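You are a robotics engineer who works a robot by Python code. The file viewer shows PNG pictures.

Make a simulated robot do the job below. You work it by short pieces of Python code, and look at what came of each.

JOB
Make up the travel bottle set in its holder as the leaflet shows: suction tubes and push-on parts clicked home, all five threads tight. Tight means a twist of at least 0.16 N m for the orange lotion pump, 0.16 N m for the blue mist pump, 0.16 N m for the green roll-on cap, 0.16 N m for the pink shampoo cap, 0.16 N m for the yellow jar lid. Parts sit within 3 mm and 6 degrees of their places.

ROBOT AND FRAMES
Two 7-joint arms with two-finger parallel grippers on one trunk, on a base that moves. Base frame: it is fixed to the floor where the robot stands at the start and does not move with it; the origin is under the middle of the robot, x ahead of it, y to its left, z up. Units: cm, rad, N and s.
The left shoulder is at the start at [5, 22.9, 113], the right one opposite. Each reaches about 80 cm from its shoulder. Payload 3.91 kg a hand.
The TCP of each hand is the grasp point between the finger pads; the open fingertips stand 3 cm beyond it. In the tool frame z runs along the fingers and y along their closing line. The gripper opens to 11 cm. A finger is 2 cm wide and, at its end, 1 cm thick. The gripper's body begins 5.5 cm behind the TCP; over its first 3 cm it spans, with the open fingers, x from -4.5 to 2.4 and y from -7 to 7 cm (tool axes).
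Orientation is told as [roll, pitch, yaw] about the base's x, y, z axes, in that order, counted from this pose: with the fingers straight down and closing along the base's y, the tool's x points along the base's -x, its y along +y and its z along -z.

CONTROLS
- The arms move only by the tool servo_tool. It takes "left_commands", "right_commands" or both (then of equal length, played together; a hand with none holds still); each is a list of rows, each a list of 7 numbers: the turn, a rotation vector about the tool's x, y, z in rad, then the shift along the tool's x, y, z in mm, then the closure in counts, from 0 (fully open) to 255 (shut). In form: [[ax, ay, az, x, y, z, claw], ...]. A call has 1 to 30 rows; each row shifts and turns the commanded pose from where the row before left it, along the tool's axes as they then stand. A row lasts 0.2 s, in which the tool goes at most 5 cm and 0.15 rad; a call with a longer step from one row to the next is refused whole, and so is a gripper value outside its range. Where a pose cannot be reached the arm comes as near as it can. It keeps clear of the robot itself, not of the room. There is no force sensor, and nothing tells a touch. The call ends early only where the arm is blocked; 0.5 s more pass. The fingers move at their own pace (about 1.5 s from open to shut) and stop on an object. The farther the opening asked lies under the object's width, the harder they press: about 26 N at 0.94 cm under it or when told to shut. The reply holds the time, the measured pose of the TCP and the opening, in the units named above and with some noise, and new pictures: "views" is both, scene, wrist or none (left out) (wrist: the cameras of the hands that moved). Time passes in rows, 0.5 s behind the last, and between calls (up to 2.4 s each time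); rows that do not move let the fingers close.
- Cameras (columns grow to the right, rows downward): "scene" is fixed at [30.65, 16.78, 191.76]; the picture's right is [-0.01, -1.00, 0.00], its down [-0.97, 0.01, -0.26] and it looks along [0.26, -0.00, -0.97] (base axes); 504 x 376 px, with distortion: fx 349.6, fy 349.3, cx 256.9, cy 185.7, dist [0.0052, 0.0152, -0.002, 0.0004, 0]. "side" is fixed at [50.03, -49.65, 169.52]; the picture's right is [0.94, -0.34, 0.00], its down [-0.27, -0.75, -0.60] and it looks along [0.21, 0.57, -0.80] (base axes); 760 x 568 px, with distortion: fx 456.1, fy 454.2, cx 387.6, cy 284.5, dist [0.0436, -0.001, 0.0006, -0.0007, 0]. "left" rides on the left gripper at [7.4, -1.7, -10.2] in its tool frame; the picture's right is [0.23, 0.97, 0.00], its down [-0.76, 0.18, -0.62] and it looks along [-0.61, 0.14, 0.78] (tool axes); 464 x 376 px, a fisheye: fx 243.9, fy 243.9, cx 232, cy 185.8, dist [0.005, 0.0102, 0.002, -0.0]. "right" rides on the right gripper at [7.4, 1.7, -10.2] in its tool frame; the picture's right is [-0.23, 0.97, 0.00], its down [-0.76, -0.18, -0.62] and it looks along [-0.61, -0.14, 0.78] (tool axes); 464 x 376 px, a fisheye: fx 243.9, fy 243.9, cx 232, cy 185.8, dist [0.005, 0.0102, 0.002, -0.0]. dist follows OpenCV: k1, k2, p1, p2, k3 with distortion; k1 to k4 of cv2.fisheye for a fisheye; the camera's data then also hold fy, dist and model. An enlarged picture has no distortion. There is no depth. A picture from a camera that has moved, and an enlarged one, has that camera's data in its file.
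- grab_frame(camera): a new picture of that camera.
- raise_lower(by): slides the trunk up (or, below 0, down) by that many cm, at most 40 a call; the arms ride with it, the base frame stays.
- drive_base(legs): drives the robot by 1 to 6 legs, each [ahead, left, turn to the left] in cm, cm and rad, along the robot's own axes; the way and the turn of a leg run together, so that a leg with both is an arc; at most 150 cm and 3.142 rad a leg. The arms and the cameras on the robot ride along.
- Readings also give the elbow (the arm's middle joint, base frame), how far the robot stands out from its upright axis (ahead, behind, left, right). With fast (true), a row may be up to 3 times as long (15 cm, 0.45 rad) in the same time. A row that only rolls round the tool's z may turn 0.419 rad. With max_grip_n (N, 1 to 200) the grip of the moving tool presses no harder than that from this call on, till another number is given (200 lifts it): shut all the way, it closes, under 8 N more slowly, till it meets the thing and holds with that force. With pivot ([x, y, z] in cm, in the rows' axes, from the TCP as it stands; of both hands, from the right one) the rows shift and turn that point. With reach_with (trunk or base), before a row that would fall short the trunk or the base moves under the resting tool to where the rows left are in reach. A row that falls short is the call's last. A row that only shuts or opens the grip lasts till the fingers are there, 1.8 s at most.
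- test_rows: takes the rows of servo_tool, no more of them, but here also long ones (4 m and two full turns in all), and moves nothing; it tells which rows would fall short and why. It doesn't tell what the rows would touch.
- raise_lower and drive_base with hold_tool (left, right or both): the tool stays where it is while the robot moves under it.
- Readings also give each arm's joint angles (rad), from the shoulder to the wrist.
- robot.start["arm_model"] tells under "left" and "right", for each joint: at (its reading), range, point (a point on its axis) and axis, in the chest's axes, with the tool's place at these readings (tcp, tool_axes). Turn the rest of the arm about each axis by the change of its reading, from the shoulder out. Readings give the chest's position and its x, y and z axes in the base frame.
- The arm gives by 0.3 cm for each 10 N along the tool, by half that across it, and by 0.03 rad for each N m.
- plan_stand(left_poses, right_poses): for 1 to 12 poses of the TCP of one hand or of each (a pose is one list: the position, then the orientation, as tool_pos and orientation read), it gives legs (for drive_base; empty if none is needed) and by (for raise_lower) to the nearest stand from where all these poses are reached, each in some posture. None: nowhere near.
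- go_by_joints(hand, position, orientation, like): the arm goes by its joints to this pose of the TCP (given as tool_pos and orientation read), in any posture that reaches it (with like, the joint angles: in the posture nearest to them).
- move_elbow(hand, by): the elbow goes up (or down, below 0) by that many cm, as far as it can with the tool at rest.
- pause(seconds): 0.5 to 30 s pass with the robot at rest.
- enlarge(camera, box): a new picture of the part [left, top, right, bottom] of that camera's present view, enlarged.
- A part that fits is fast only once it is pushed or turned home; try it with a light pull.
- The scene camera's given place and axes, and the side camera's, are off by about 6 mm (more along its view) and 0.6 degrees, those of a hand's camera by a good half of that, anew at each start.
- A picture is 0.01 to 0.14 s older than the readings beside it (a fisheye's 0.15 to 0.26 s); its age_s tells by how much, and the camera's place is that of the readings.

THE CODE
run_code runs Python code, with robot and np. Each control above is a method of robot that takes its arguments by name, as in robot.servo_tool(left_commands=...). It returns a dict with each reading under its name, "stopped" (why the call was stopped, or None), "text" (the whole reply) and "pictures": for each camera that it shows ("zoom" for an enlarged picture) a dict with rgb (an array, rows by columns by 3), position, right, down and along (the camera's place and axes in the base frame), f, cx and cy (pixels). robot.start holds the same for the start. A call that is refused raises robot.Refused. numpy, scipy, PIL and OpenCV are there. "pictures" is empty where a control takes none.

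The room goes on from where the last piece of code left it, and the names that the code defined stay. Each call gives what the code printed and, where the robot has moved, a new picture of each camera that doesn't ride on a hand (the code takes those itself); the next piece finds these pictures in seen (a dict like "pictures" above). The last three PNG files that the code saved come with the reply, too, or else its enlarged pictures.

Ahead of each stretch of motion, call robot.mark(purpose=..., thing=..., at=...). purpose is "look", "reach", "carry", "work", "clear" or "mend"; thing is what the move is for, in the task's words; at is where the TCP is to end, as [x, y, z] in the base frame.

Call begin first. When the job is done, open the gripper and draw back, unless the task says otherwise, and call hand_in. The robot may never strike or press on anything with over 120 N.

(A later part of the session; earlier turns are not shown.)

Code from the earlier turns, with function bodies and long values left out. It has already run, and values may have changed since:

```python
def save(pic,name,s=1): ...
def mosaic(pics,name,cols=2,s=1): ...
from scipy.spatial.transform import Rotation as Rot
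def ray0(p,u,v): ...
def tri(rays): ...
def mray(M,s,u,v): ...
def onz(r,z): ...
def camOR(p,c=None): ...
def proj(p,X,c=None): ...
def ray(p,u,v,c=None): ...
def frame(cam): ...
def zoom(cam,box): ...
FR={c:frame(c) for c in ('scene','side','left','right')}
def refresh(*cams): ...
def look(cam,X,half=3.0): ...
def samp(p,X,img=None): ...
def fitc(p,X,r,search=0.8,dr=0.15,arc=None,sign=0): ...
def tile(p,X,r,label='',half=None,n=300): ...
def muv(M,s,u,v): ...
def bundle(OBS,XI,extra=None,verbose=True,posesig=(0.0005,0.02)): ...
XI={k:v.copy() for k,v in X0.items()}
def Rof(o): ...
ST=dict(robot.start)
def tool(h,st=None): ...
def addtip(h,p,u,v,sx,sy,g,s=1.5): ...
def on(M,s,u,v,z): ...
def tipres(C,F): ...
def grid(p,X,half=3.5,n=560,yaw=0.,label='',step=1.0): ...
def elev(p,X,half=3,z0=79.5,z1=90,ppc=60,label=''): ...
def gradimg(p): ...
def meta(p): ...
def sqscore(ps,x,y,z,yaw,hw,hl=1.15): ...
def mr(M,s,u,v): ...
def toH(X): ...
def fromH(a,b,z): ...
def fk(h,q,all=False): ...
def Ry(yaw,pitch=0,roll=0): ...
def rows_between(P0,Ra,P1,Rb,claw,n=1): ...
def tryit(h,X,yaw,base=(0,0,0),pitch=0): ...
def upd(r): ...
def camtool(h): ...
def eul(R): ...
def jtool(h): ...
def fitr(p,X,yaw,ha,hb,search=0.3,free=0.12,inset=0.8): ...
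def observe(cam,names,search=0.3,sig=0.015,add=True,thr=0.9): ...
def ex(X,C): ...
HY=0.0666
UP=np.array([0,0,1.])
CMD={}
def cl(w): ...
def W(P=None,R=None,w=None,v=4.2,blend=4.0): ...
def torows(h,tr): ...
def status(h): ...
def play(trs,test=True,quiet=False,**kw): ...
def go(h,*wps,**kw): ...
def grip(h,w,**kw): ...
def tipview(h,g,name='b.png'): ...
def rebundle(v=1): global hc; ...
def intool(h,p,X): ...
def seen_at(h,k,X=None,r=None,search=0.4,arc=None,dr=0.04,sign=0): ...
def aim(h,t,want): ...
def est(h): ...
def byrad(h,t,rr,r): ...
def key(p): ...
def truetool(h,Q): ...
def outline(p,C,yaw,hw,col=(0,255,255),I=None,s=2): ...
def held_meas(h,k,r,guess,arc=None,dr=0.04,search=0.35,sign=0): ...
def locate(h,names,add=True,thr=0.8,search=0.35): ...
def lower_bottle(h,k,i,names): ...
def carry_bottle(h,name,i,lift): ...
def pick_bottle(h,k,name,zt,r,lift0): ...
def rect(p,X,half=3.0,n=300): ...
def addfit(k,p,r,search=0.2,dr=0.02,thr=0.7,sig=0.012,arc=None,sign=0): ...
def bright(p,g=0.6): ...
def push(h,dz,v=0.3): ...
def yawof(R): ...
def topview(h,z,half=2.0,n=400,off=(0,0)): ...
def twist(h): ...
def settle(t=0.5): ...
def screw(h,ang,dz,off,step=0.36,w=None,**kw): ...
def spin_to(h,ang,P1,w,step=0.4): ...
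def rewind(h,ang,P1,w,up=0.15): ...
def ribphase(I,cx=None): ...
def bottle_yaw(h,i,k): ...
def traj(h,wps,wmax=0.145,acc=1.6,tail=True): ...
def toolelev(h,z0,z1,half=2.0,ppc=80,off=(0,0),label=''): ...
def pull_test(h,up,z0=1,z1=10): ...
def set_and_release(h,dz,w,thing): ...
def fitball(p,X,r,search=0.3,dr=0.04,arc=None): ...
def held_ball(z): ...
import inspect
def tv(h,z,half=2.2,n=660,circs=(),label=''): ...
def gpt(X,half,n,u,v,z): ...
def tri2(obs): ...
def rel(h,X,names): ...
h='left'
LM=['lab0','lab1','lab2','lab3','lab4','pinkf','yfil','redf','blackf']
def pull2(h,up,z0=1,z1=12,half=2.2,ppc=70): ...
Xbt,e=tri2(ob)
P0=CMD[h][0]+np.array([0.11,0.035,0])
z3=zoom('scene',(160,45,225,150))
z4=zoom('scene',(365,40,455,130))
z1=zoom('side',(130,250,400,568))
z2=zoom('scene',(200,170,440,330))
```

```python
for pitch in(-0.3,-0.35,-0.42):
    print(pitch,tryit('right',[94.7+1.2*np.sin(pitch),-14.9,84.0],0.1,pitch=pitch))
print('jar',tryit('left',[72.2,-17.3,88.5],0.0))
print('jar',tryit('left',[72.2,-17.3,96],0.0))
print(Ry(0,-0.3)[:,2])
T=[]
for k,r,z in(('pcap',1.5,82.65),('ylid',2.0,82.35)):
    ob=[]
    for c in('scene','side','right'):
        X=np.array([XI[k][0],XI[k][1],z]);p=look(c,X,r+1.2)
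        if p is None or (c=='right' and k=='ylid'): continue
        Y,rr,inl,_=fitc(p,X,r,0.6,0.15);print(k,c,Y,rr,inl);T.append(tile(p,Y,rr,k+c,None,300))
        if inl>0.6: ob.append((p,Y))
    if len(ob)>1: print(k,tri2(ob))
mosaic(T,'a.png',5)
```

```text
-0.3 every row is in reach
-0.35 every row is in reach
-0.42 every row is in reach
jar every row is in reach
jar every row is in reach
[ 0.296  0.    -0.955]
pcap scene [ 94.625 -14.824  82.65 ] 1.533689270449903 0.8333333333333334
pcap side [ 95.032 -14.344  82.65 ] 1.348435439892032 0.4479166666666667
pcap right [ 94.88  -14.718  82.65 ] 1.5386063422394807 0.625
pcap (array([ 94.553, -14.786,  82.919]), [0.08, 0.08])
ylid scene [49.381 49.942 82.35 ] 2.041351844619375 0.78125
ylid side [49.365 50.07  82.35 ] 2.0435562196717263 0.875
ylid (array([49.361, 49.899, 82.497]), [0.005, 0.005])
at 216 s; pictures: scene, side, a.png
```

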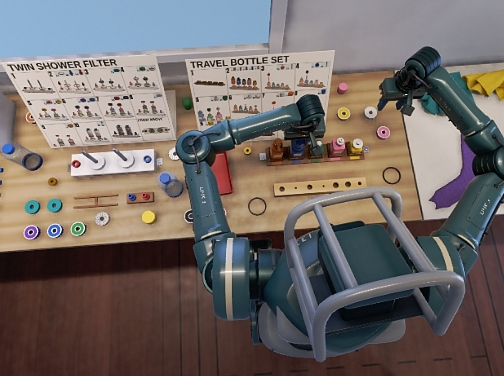

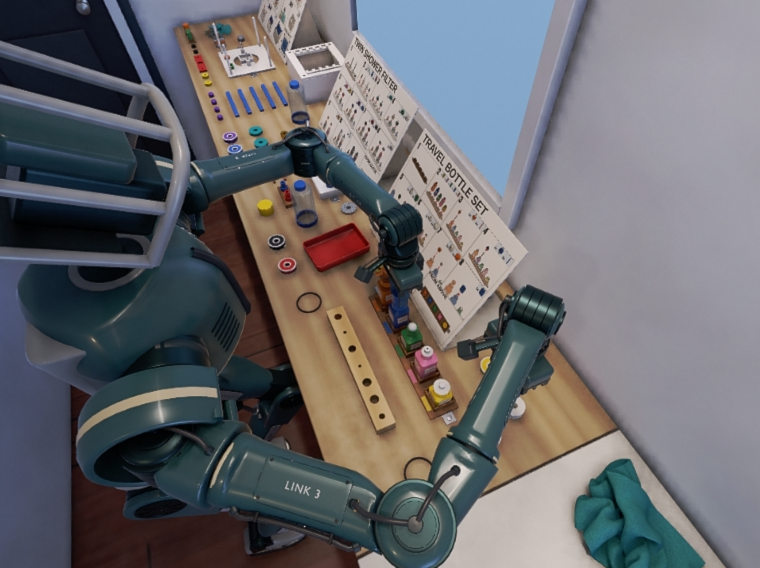

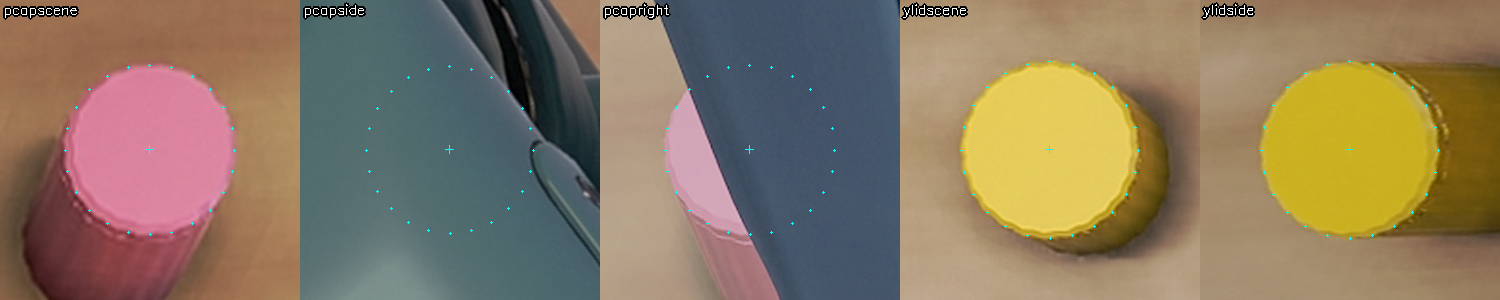

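```python
XI['pcap']=np.array([94.6,-14.8,82.85]);XI['ylid']=np.array([49.36,49.9,82.5])
set_and_release('left',0.34,4.3,'blue overcap')
Rp=Ry(-0.1,-0.33);Gp=np.array([94.6,-14.8,81.9])-2.1*Rp[:,2]
robot.mark(purpose='reach',thing='pink shampoo cap and yellow jar lid',at=list(Gp))
Pl=CMD['left'][0]
tl=traj('left',[W(Pl+UP*4.8,blend=3),W([56,25,98],Ry(0.8),5.0,blend=8),W([49.36,47.5,96],Ry(1.5),5.6,blend=5),W([49.36,49.78,86.8],Ry(1.6),5.6)])
tr=traj('right',[W(Gp-Rp[:,2]*9+[0.2,0.1,0],Rp,4.6,blend=4,v=2),W(Gp-Rp[:,2]*3.3+[0.2,0.1,-0.1],Rp,4.6,v=2)])
tr=[tuple(CMD['right'])]*(len(tl)-len(tr))+tr
print(len(tl))
play({'left':tl,'right':tr})
Yl,tl_,T1=seen_at('left','ylid',XI['ylid'],1.9,search=0.5,dr=0.2)
Yp,tp_,T2=seen_at('right','pcap',XI['pcap'],1.42,search=0.5,dr=0.15)
mosaic([T1,T2,bright(look('left',XI['ylid'],4)['rgb']),bright(look('right',XI['pcap'],4)['rgb'])],'b.png',4)
```

```text
opening 4.27
19
left cmd [49.36 49.78 86.8 ] [0.  0.  1.6] read-cmd [0.17 0.24 0.2 ] cam-cmd [ 0.06  0.05 -0.09] fk-cmd [0.19 0.15 0.12] rot mrad [-4.  1.  3.] open 5.56 q [1.332, 1.962, -1.642, 2.108, -1.641, 1.274, -1.388] chest [25.83, -0.01, 112.63]
right cmd [ 93.06 -14.53  86.91] [-0.   -0.33 -0.1 ] read-cmd [-0.19 -0.2   0.16] cam-cmd [-0.17 -0.15  0.08] fk-cmd [-0.13 -0.25  0.24] rot mrad [ 4.  2. -3.] open 4.54 q [1.396, 0.271, -1.471, 0.862, -1.951, 1.251, -2.405] chest [25.83, -0.01, 112.63]
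ylid world [49.27  49.847 82.5  ] tool [-0.053  0.138  4.209] r 2.018 inl 0.94
pcap world [ 94.584 -14.92   82.85 ] tool [-0.297 -0.071  4.472] r 1.525 inl 0.80
at 221 s; pictures: scene, side, b.png
```

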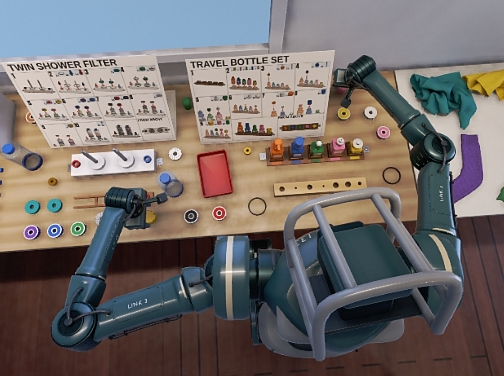

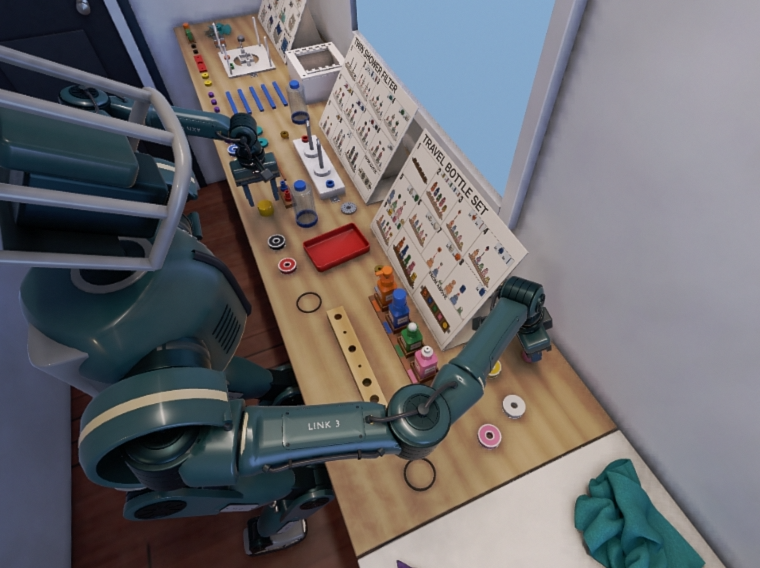

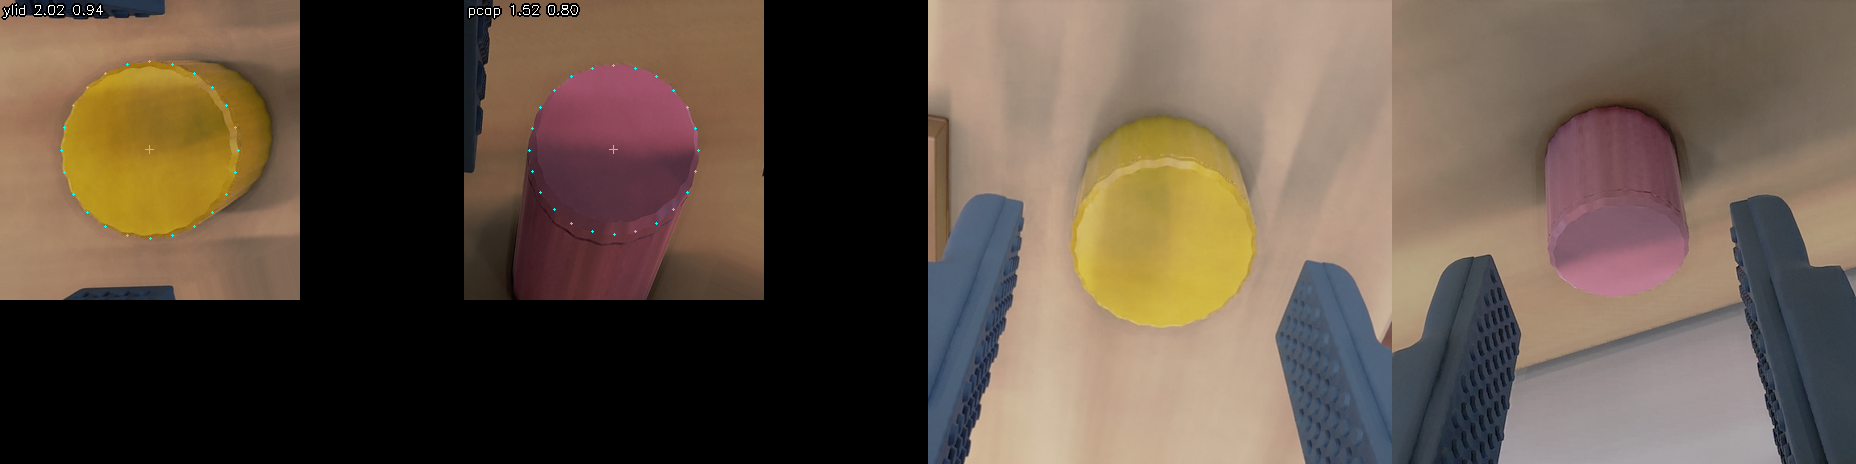

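```python
Pl=aim('left',[-0.1,0.15,4.3],[0,0,1.1]);Pr=aim('right',[-0.34,-0.07,4.5],[-0.31,0,1.2]);print(Pl,Pr)
play({'right':traj('right',[W(Pr,v=1.7)]),'left':traj('left',[W(Pl,v=1.7)])})
play({'right':[(CMD['right'][0],CMD['right'][1],1.95)],'left':[(CMD['left'][0],CMD['left'][1],2.95)]},test=False)
T=[]
t,tb,I=held_meas('left','lid top',1.92,[0,0,1.1],search=0.3,dr=0.06);T.append(I)
zb=est('left')[0][2]-79.85
t,tb,I=held_meas('left','lid bottom',2.03,[0,0,zb],arc=(210,330),search=0.3,dr=0.02);T.append(I)
Yp,tp_,I=seen_at('right','pcap',XI['pcap'],1.42,search=0.4,dr=0.05);T.append(I)
Yq,tq_,I=seen_at('right','pcap bottom',XI['pcap']*[1,1,0]+[0,0,79.85],1.53,search=0.4,dr=0.02,arc=(115,220));T.append(I)
mosaic(T+[tv('left',zb,2.6,300,[(0,0,2.04)])],'c.png',5,1.3)
```

```text
[49.207 49.876 83.6  ] [ 94.144 -14.705  83.796]
right cmd [ 94.14 -14.7   83.8 ] [-0.   -0.33 -0.1 ] read-cmd [-0.19 -0.22  0.14] cam-cmd [-0.19 -0.16  0.07] fk-cmd [-0.14 -0.29  0.13] rot mrad [ 2.  5. -1.] open 4.54 q [1.353, 0.201, -1.477, 0.703, -1.948, 1.176, -2.48] chest [25.83, -0.01, 112.63]
left cmd [49.21 49.88 83.6 ] [0.  0.  1.6] read-cmd [ 0.05 -0.02  0.07] cam-cmd [-0.01  0.01 -0.08] fk-cmd [0.07 0.07 0.14] rot mrad [-4.  1.  3.] open 5.56 q [1.288, 1.929, -1.719, 2.082, -1.688, 1.164, -1.372] chest [25.83, -0.01, 112.63]
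right cmd [ 94.14 -14.7   83.8 ] [-0.   -0.33 -0.1 ] read-cmd [-0.18 -0.21  0.17] cam-cmd [-0.18 -0.14  0.1 ] fk-cmd [-0.11 -0.28  0.19] rot mrad [ 1.  1. -4.] open 3.03 q [1.354, 0.201, -1.477, 0.703, -1.948, 1.176, -2.48] chest [25.83, 0.0, 112.63]
left cmd [49.21 49.88 83.6 ] [0.  0.  1.6] read-cmd [ 0.04 -0.02  0.07] cam-cmd [-0.01  0.02 -0.07] fk-cmd [0.07 0.07 0.13] rot mrad [-4.  1.  3.] open 3.97 q [1.288, 1.929, -1.719, 2.082, -1.688, 1.164, -1.372] chest [25.83, 0.0, 112.63]
lid top in hand [-0.096  0.029  1.1  ] by radius [-0.044  0.016  1.019] r 1.934 inl 0.82
lid bottom in hand [-0.086  0.008  3.816] by radius [-0.044 -0.002  3.736] r 2.042 inl 0.78
pcap world [ 94.77  -14.937  82.85 ] tool [-0.431 -0.015  1.248] r 1.436 inl 0.88
pcap bottom world [ 94.791 -14.942  79.85 ] tool [ 0.513 -0.022  4.096] r 1.550 inl 1.00
at 223 s; pictures: scene, side, c.png
```

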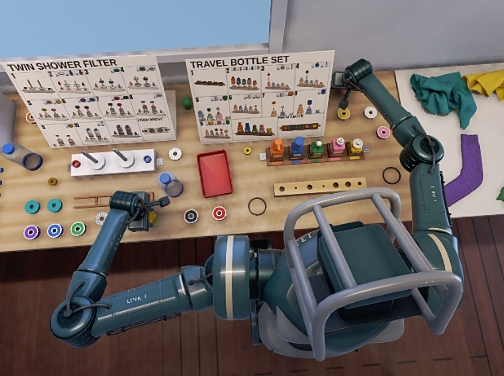

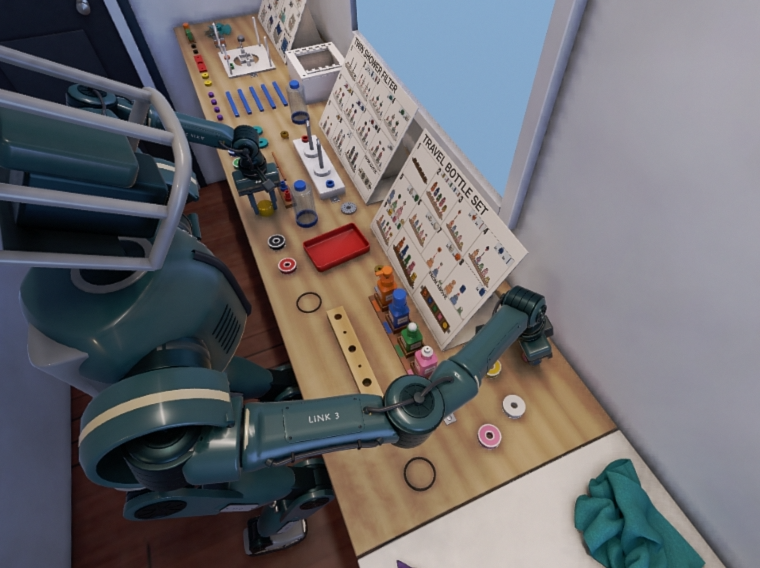

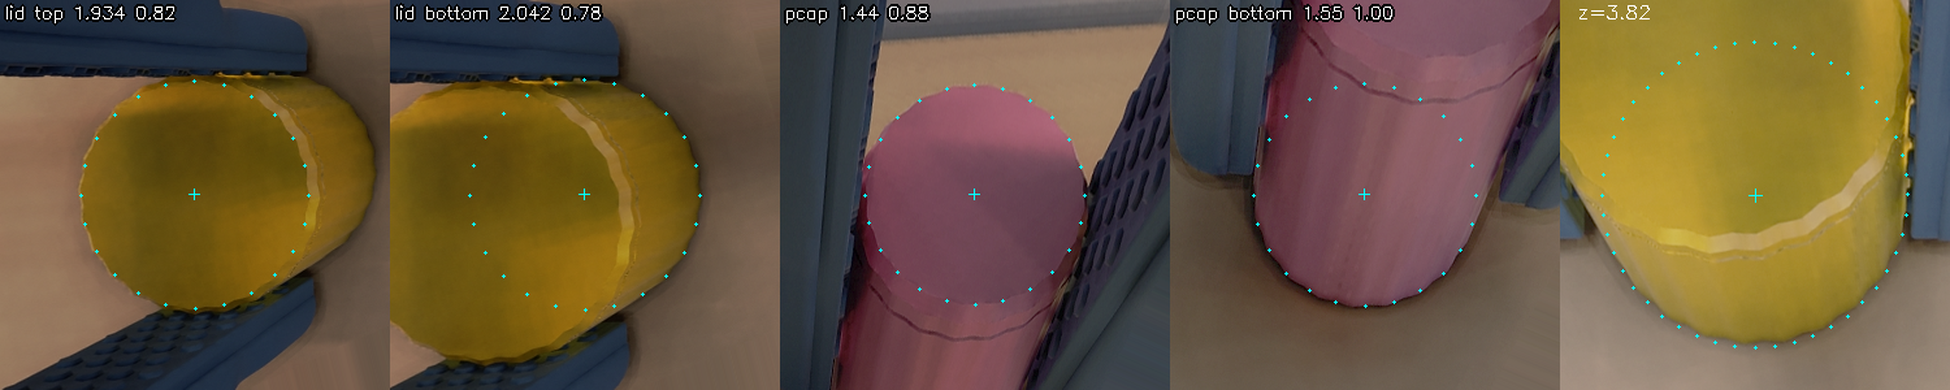

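```python
PCB=np.array([0.53,-0.02,4.09])
Rq=Ry(0.95,-0.33);Xp=XI['pbot_in'];hov=np.array([Xp[0],Xp[1],90.95])-Rq@PCB+[0.2,0.12,-0.1]
robot.mark(purpose='carry',thing='pink shampoo cap',at=list(hov-UP*2.6))
Pr=CMD['right'][0];Pl=CMD['left'][0]
tr=traj('right',[W(Pr+[-1.2,-0.5,7],Ry(-0.1,-0.33),blend=5,v=3.2),W([80,-15.5,96.5],Ry(0.45,-0.33),blend=6,v=3.2),W(hov+UP*1.6,Rq,blend=1.5,v=3),W(hov,Rq,v=1.2)])
tl=traj('left',[W(Pl+UP*5,Ry(1.65),blend=3),W([49.5,47,98.5],Ry(2.3),blend=6),W([58,30,100],Ry(3.9))])
print(len(tr),len(tl))
play({'right':tr,'left':tl})
h='right'
t,P=rel(h,Xp+[0,0,0.06],['lab0','lab1','lab2','lab3','lab4','pinkf','yfil'])
Y,t1,T1=seen_at(h,'neck',Xp+[0,0,0.06],1.2,search=0.4,dr=0.03,arc=(180,290))
p=look(h,Xp+[0,0,1],3.5)
mosaic([T1,bright(elev(p,Xp,2.5,83,95,50)),bright(grid(p,Xp+[0,0,0.06],2.5,500,HY)),bright(p['rgb'])],'a.png',4)
```

```text
14 21
right cmd [ 71.35 -11.16  94.89] [ 0.   -0.33  0.95] read-cmd [-0.3  -0.09  0.15] cam-cmd [-0.27 -0.11  0.1 ] fk-cmd [-0.16 -0.13  0.18] rot mrad [-3. -1. -4.] open 3.03 q [1.428, 0.775, -1.405, 1.963, -1.721, 1.353, -2.902] chest [25.83, 0.07, 113.25]
left cmd [ 58.  30. 100.] [ 0.     0.    -2.383] read-cmd [-0.05  0.03  0.09] cam-cmd [-0.17  0.09  0.01] fk-cmd [-0.02  0.1   0.08] rot mrad [-1. -4. -2.] open 3.98 q [1.41, 1.347, -1.168, 2.295, -1.433, 1.777, 1.709] chest [25.83, 0.07, 113.25]
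located by ['lab0', 'lab1', 'lab3', 'pinkf', 'yfil'] res [0.5 0.2 0.2 0.4 0.7] true-cmd [-0.272 -0.095  0.019] est-cmd [-0.223 -0.117  0.152] rot [-4.9 -1.6 -2.5]
target in tool [ 1.103 -0.066  5.887]
neck world [ 71.735 -10.66   88.981] tool [ 1.099 -0.154  5.974] r 1.153 inl 1.00
at 228 s; pictures: scene, side, a.png
```

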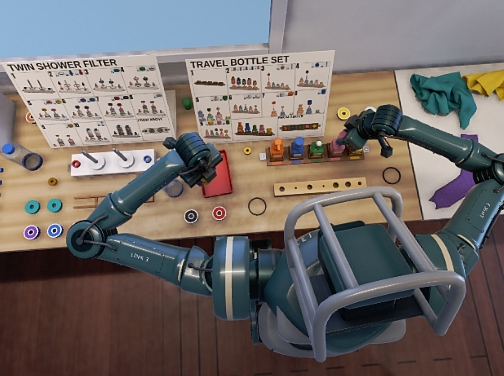

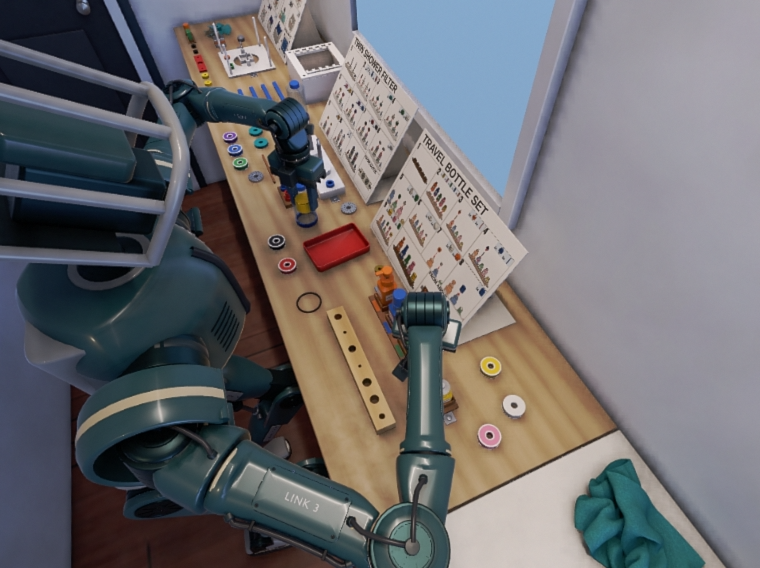

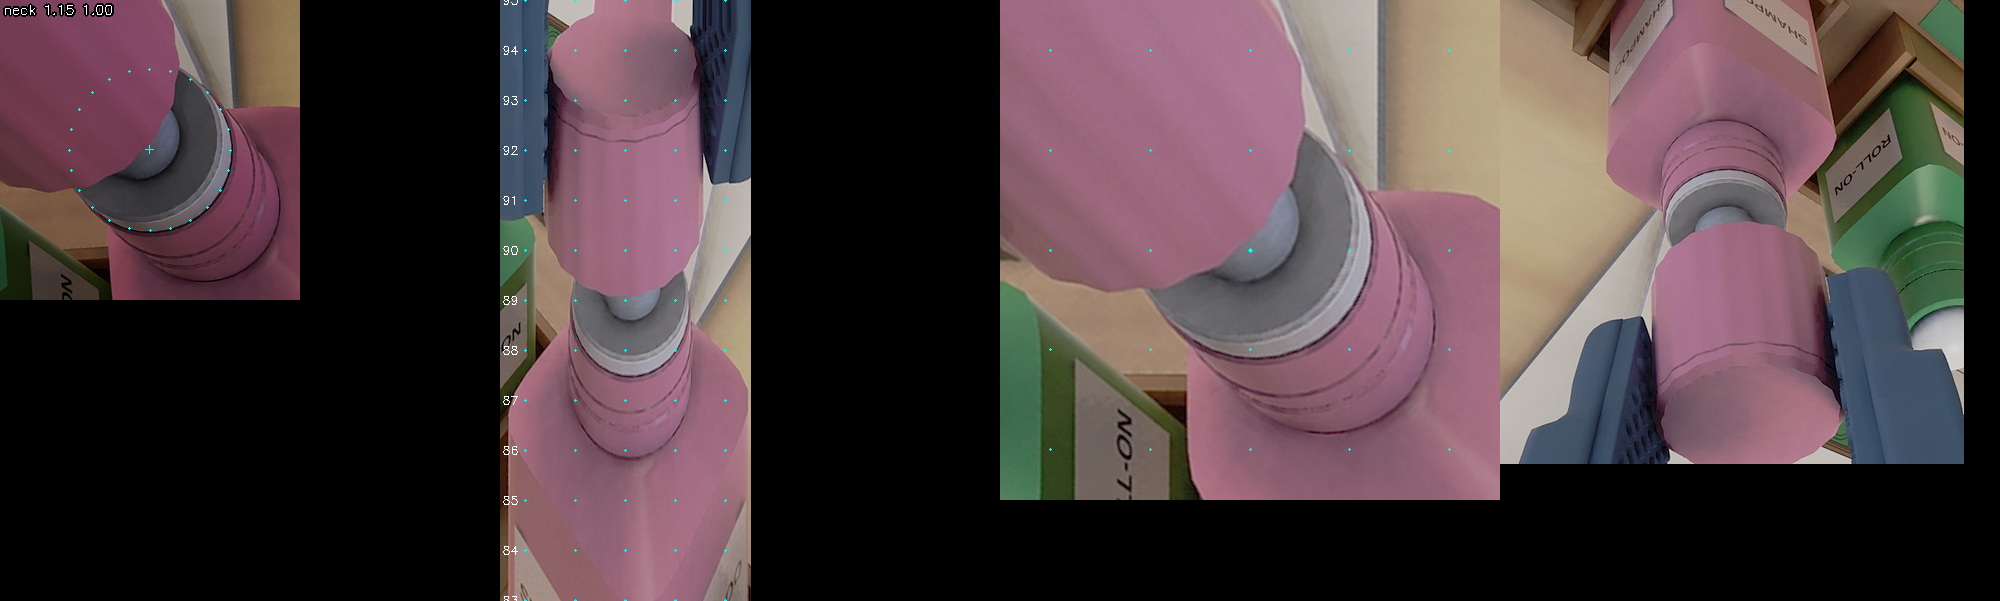

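```python
HP=[]
def keep_hand(hh):
    P,R=est(hh)
    for c in('scene','side'):
        p=look(c,P-R[:,2]*7,11)
        if p is not None: HP.append((hh,c,p,P.copy(),R.copy(),ST[hh+'_opening']))
keep_hand('left');keep_hand('right')
ax=np.array([0.324,0,0.946])
Pn=aim(h,[1.12,-0.14,5.93],PCB+ax*0.42)
go(h,W([Pn[0],Pn[1],Pn[2]+1.0],v=0.5,blend=0.1),W(Pn,v=0.6))
t,P=rel(h,Xp+[0,0,0.06],['lab0','lab1','lab2','lab3','lab4','pinkf','yfil'])
Pc,Rc=camtool(h)
Y1,t1,T1=seen_at(h,'cap bottom',Pc+Rc@PCB,1.54,search=0.3,dr=0.02,arc=(185,290))
Xn=Pc+Rc@t
Y2,t2,T2=seen_at(h,'neck base',Xn-[0,0,1.4],1.15,search=0.3,dr=0.03,arc=(190,285))
print('cap-neck',Y1-Y2)
p=look(h,Xp,3.5)
mosaic([T1,T2,bright(elev(p,Y1,2.5,83,93,50))],'b.png',3)
```

```text
right cmd [ 71.47 -11.2   93.38] [-0.   -0.33  0.95] read-cmd [-0.32 -0.09  0.28] cam-cmd [-0.27 -0.01  0.19] fk-cmd [-0.21 -0.09  0.17] rot mrad [-3. -1. -6.] open 3.03 q [1.4, 0.775, -1.421, 1.958, -1.751, 1.326, -2.908] chest [25.83, 0.07, 113.25]
located by ['lab0', 'lab1', 'lab3', 'pinkf', 'yfil'] res [0.3 0.2 0.8 0.3 0.2] true-cmd [-0.281 -0.102  0.112] est-cmd [-0.25  -0.07   0.201] rot [-5.9 -1.  -3.3]
target in tool [0.668 0.045 4.535]
cap bottom world [ 71.692 -10.594  89.523] tool [ 0.551 -0.02   4.083] r 1.525 inl 0.88
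neck base world [ 71.693 -10.597  87.657] tool [ 1.151 -0.015  5.85 ] r 1.179 inl 1.00
cap-neck [-0.001  0.003  1.866]
at 229 s; pictures: scene, side, b.png
```

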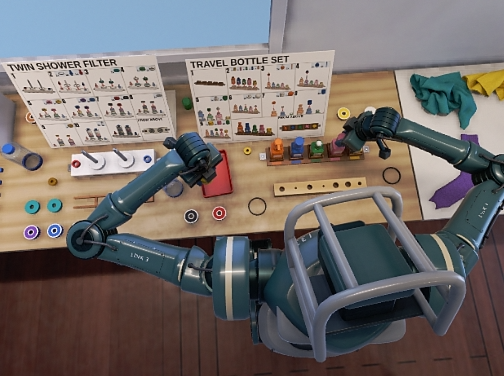

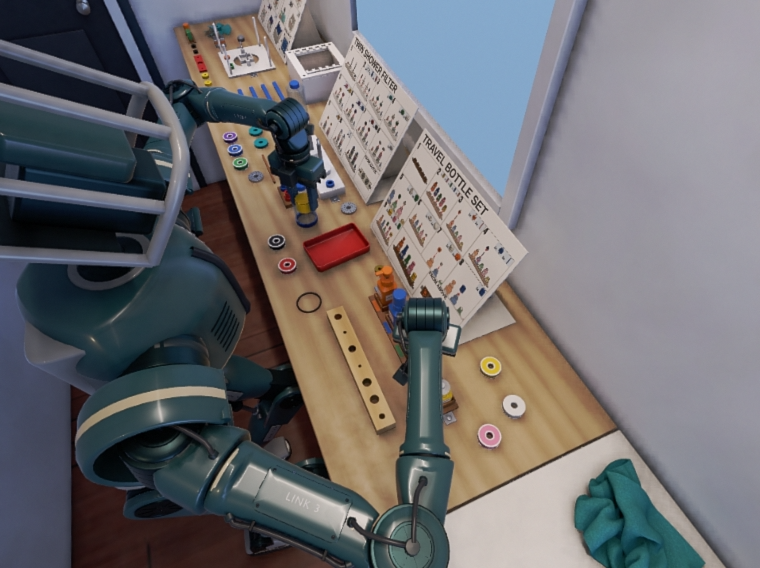

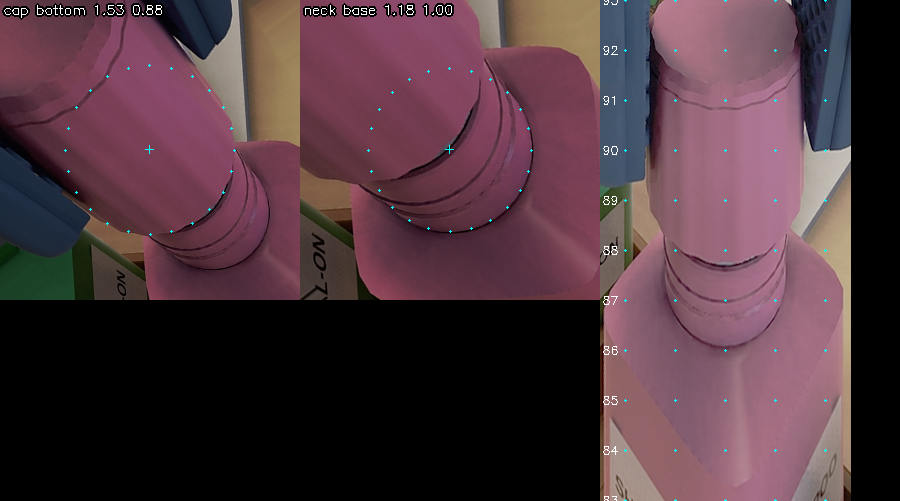

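```python
robot.mark(purpose='work',thing='pink shampoo cap',at=list(CMD[h][0]-UP*1.2))
def cone(h,ang,dz,tb,start=None,step=0.14):
    P0,Ra,w0=CMD[h] if start is None else start;C=P0+Ra@tb;n=max(1,int(np.ceil(abs(ang)/step)))
    s=np.array([0.5]+[1.]*max(0,n-1)+[0.55,0.15]);s=np.cumsum(s)/s.sum();tr=[]
    for f in s:
        R=Rot.from_rotvec([0,0,ang*f]).as_matrix()@Ra;tr.append((C-R@tb-UP*dz*f,R,w0))
    return tr
tr=traj(h,[W(CMD[h][0]-UP*1.22,v=0.35)]);tr+=cone(h,-0.55,0.03,PCB,tr[-1])
play({h:tr})
t,P=rel(h,Xp+[0,0,0.06],['lab0','lab1','lab2','lab3','lab4','pinkf','yfil'])
Pc,Rc=camtool(h)
Y1,t1,T1=seen_at(h,'cap bottom',Pc+Rc@PCB,1.54,search=0.3,dr=0.02,arc=(150,260))
print('over neck by',(PCB-t)@ax)
p=look(h,Xp,3.5)
mosaic([T1,bright(elev(p,Y1,2.5,83,93,50)),bright(p['rgb'])],'c.png',3)
```

```text
right cmd [ 71.2  -10.84  92.13] [-0.   -0.33  0.4 ] read-cmd [-0.16 -0.15  0.2 ] cam-cmd [-0.13 -0.07  0.18] fk-cmd [-0.16 -0.1   0.26] rot mrad [ 0. -3. -2.] open 3.03 q [1.375, 0.717, -1.442, 2.021, -1.965, 1.426, -2.234] chest [25.81, 0.08, 113.25]
located by ['lab3', 'lab4', 'pinkf'] res [1.7 1.7 2.8] true-cmd [-0.178 -0.026  0.031] est-cmd [-0.154 -0.104  0.225] rot [-9.  -4.2 16.2]
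target in tool [0.395 0.005 3.225]
cap bottom world [ 71.854 -10.611  88.266] tool [ 0.518 -0.02   4.094] r 1.562 inl 0.99
over neck by 0.8618168355063335
at 232 s; pictures: scene, side, c.png
```

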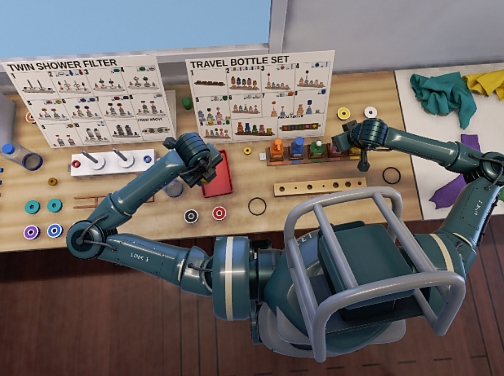

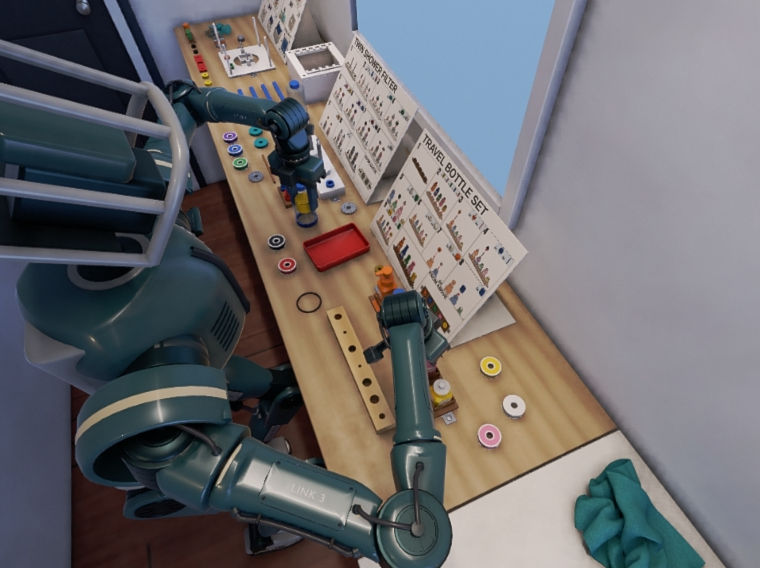

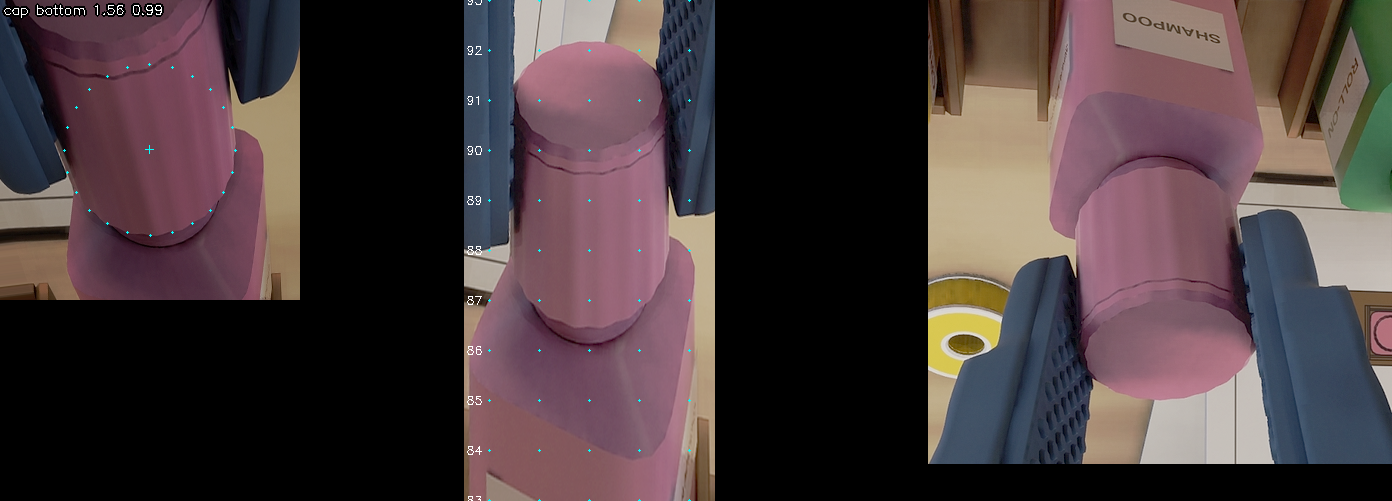

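```python
P,R,_=CMD[h];pre=[(P,R,4.3)]*3;C0=list(CMD[h]);CMD[h]=[P,R,4.3]
tr=pre+traj(h,[W([71.92,-10.52,92.2],Ry(0.98),4.3)]);tr+=[tr[-1]];CMD[h]=C0
play({h:tr})
t,P=rel(h,Xp+[0,0,0.06],['lab0','lab1','lab2','lab3','lab4','pinkf','yfil'])
t1,tb1,T1=held_meas(h,'cap top',1.43,[0,0,1.05],search=0.35,dr=0.05)
t2,tb2,T2=held_meas(h,'cap bottom',1.54,[0,0,4.05],search=0.35,dr=0.02,arc=(185,290))
mosaic([T1,T2,toolelev(h,0,10,2.5,50),tv(h,1.05,2.4,500,[(0,0,1.43)])],'a.png',4)
```

```text
right cmd [ 71.92 -10.52  92.2 ] [0.   0.   0.98] read-cmd [-0.19 -0.02  0.17] cam-cmd [-0.36 -0.14  0.11] fk-cmd [-0.25 -0.07  0.13] rot mrad [ 2. -2. -3.] open 4.34 q [1.456, 0.557, -1.484, 1.73, -1.662, 1.611, -2.946] chest [25.82, 0.07, 113.25]
located by ['lab0', 'lab1', 'lab3', 'lab4', 'pinkf', 'yfil'] res [0.3 0.5 0.4 0.5 0.4 0.9] true-cmd [-0.276 -0.079 -0.028] est-cmd [-0.264 -0.075  0.136] rot [ 0.5 -0.3 -2.9]
target in tool [ 0.021 -0.014  3.192]
cap top in hand [-0.071 -0.098  1.05 ] by radius [ 0.003 -0.08   0.938] r 1.444 inl 0.80
cap bottom in hand [-0.065 -0.101  4.05 ] by radius [ 0.011 -0.082  3.904] r 1.556 inl 1.00
at 234 s; pictures: scene, side, a.png
```

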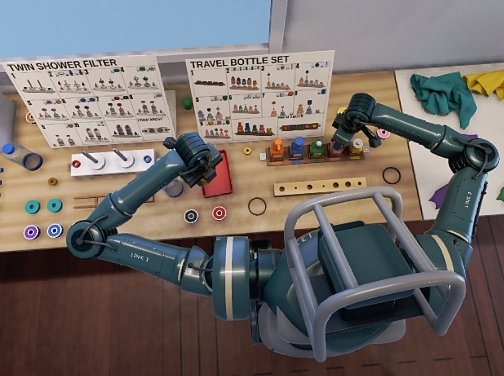

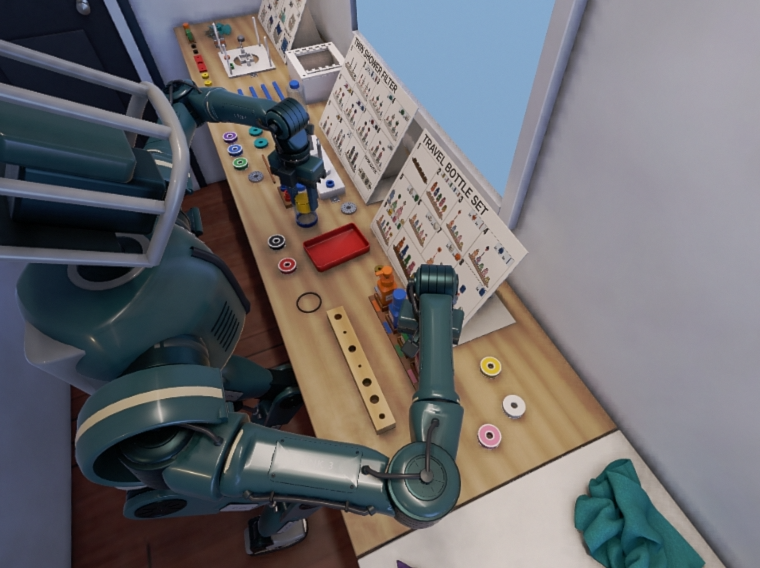

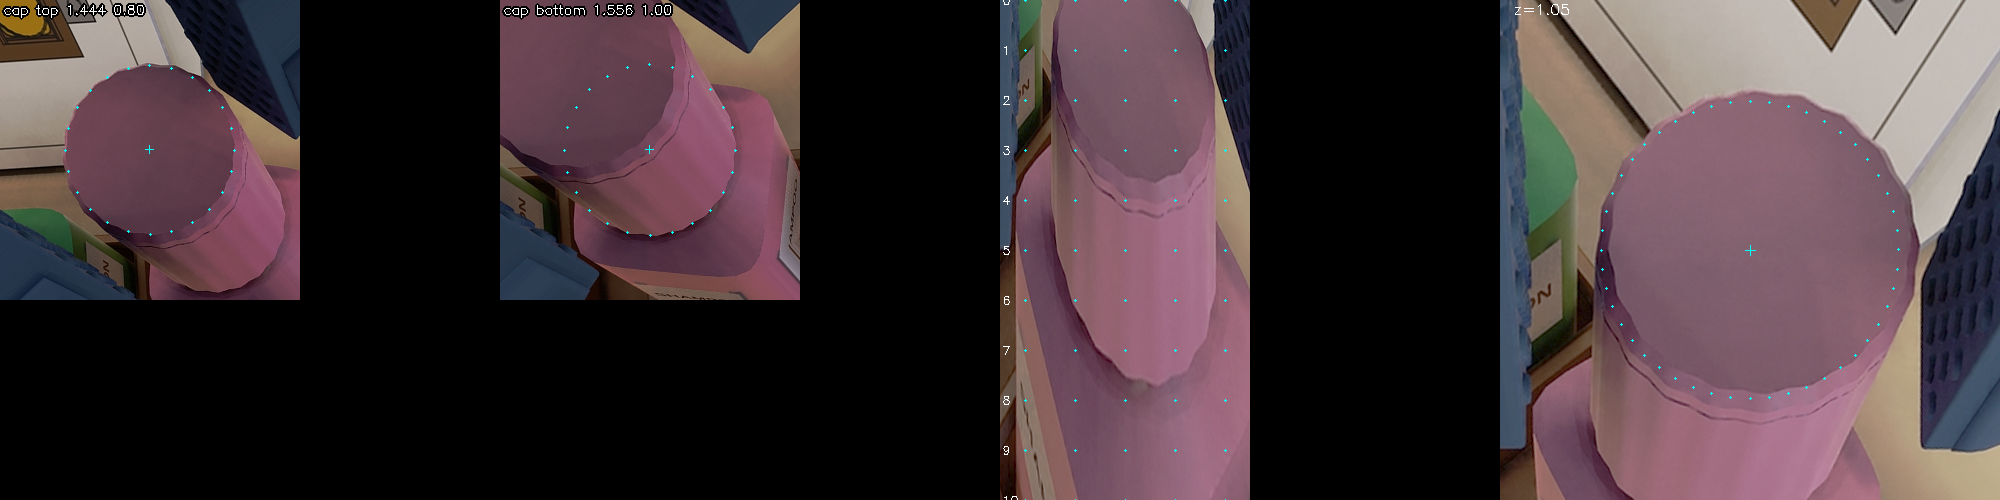

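```python
robot.mark(purpose='work',thing='pink shampoo cap',at=list(CMD[h][0]-UP*0.35))
Pn=aim(h,[-0.03,-0.09,0],[0,0,0]);R=CMD[h][1]
play({h:[(Pn,R,3.9),(Pn,R,1.95)]},test=False,quiet=True);print(ST[h+'_opening'])
V0=topview(h,1.0,2.0,400)
screw(h,-5.8,0.36,(0,0))
V1=topview(h,1.0,2.0,400);print('twist',twist(h))
b,G=bottle_yaw(h,3,'pbot')
mosaic([V0,V1,G,toolelev(h,0,10,2.5,50)],'b.png',4)
```

```text
3.04
right cmd [ 72.01 -10.55  91.84] [0.    0.    1.463] read-cmd [-0.29 -0.2   0.08] cam-cmd [-0.33 -0.11  0.15] fk-cmd [-0.4  -0.11  0.11] rot mrad [ 3. -0.  4.] open 3.04 q [1.29, 0.532, -1.272, 1.728, -1.787, 1.752, 2.819] chest [25.67, 0.07, 112.95]
twist [3.8, 3.8, 2.1]
bottle turn (score, deg, edge) [array([  4.1 , -11.6 ,   1.87])]
at 240 s; pictures: scene, side, b.png
```

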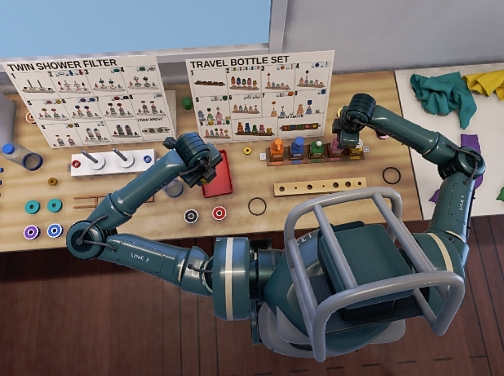

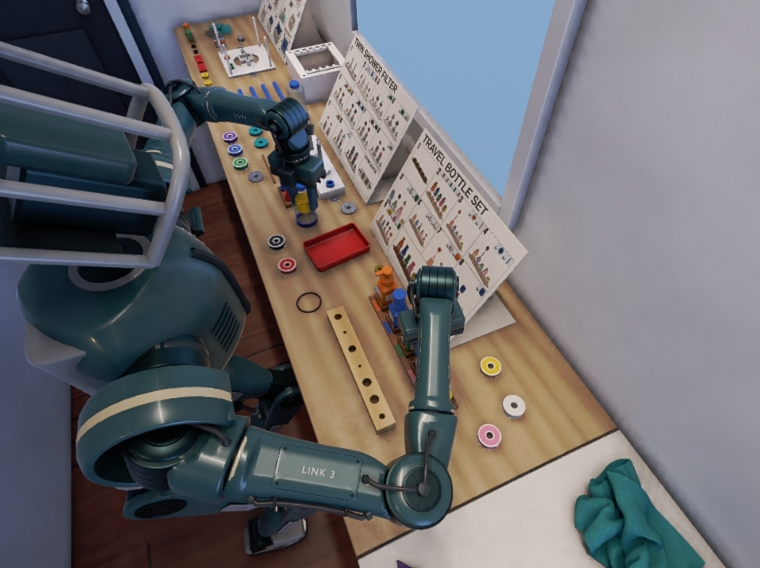

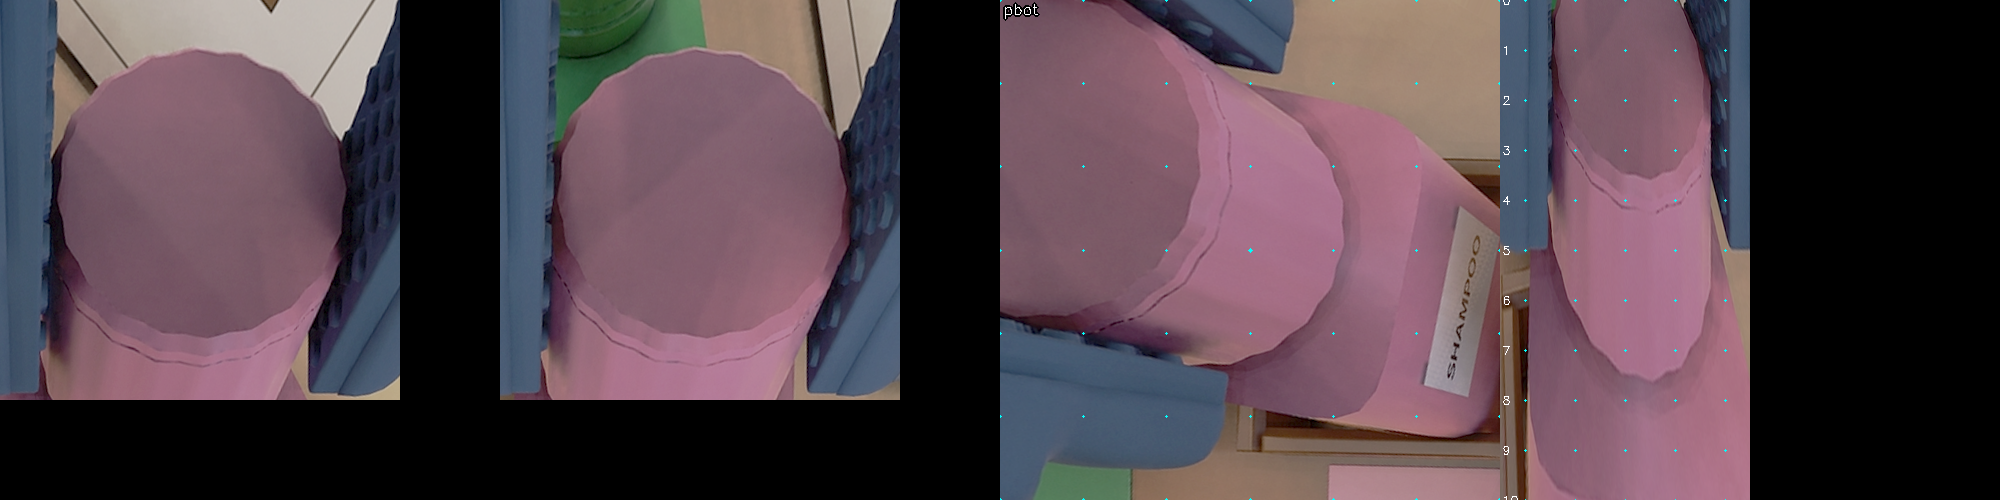

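```python
P1=CMD[h][0]+UP*0.05
rewind(h,5.8,P1,4.2,up=0.08)
t1,tb1,T1=held_meas(h,'cap top',1.435,[0,0,1.05],search=0.35,dr=0.05)
t2,tb2,T2=held_meas(h,'cap bottom',1.55,[0,0,4.05],search=0.35,dr=0.02,arc=(185,290))
off=(t1+t2+tb1+tb2)[:2]/4;print(off)
Pn=aim(h,[off[0],off[1],0],[0,0,0]) if np.linalg.norm(off)>0.05 else CMD[h][0];R=CMD[h][1]
play({h:[(Pn,R,3.9),(Pn,R,1.95)]},test=False,quiet=True);print(ST[h+'_opening'])
V0=topview(h,1.0,2.0,400)
screw(h,-5.0,0.30,(0,0))
V1=topview(h,1.0,2.0,400);print('twist',twist(h))
b,G=bottle_yaw(h,3,'pbot')
mosaic([V0,V1,G,toolelev(h,0,10,2.5,50)],'c.png',4)
```

```text
right cmd [ 72.01 -10.55  91.89] [0.   0.   0.98] read-cmd [-0.23 -0.16  0.09] cam-cmd [-0.25 -0.16  0.13] fk-cmd [-0.28 -0.19  0.07] rot mrad [ 1. -1. -2.] open 4.23 q [1.457, 0.559, -1.487, 1.724, -1.662, 1.607, -2.957] chest [25.69, 0.07, 112.95]
cap top in hand [-0.129  0.086  1.05 ] by radius [-0.094  0.094  0.997] r 1.442 inl 0.74
cap bottom in hand [-0.142  0.088  4.05 ] by radius [-0.061  0.106  3.897] r 1.567 inl 1.00
[-0.107  0.093]
3.02
right cmd [ 71.99 -10.4   91.59] [0.    0.    2.263] read-cmd [-0.2  -0.14  0.23] cam-cmd [-0.28 -0.18  0.2 ] fk-cmd [-0.32 -0.33  0.25] rot mrad [-4.  5. -5.] open 3.02 q [1.316, 0.531, -1.314, 1.719, -1.768, 1.731, 2.033] chest [25.72, -0.09, 113.13]
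twist [-5.2, -5.6, -6.9]
bottle turn (score, deg, edge) [array([  4.02, -11.2 ,   1.87])]
at 248 s; pictures: scene, side, c.png
```

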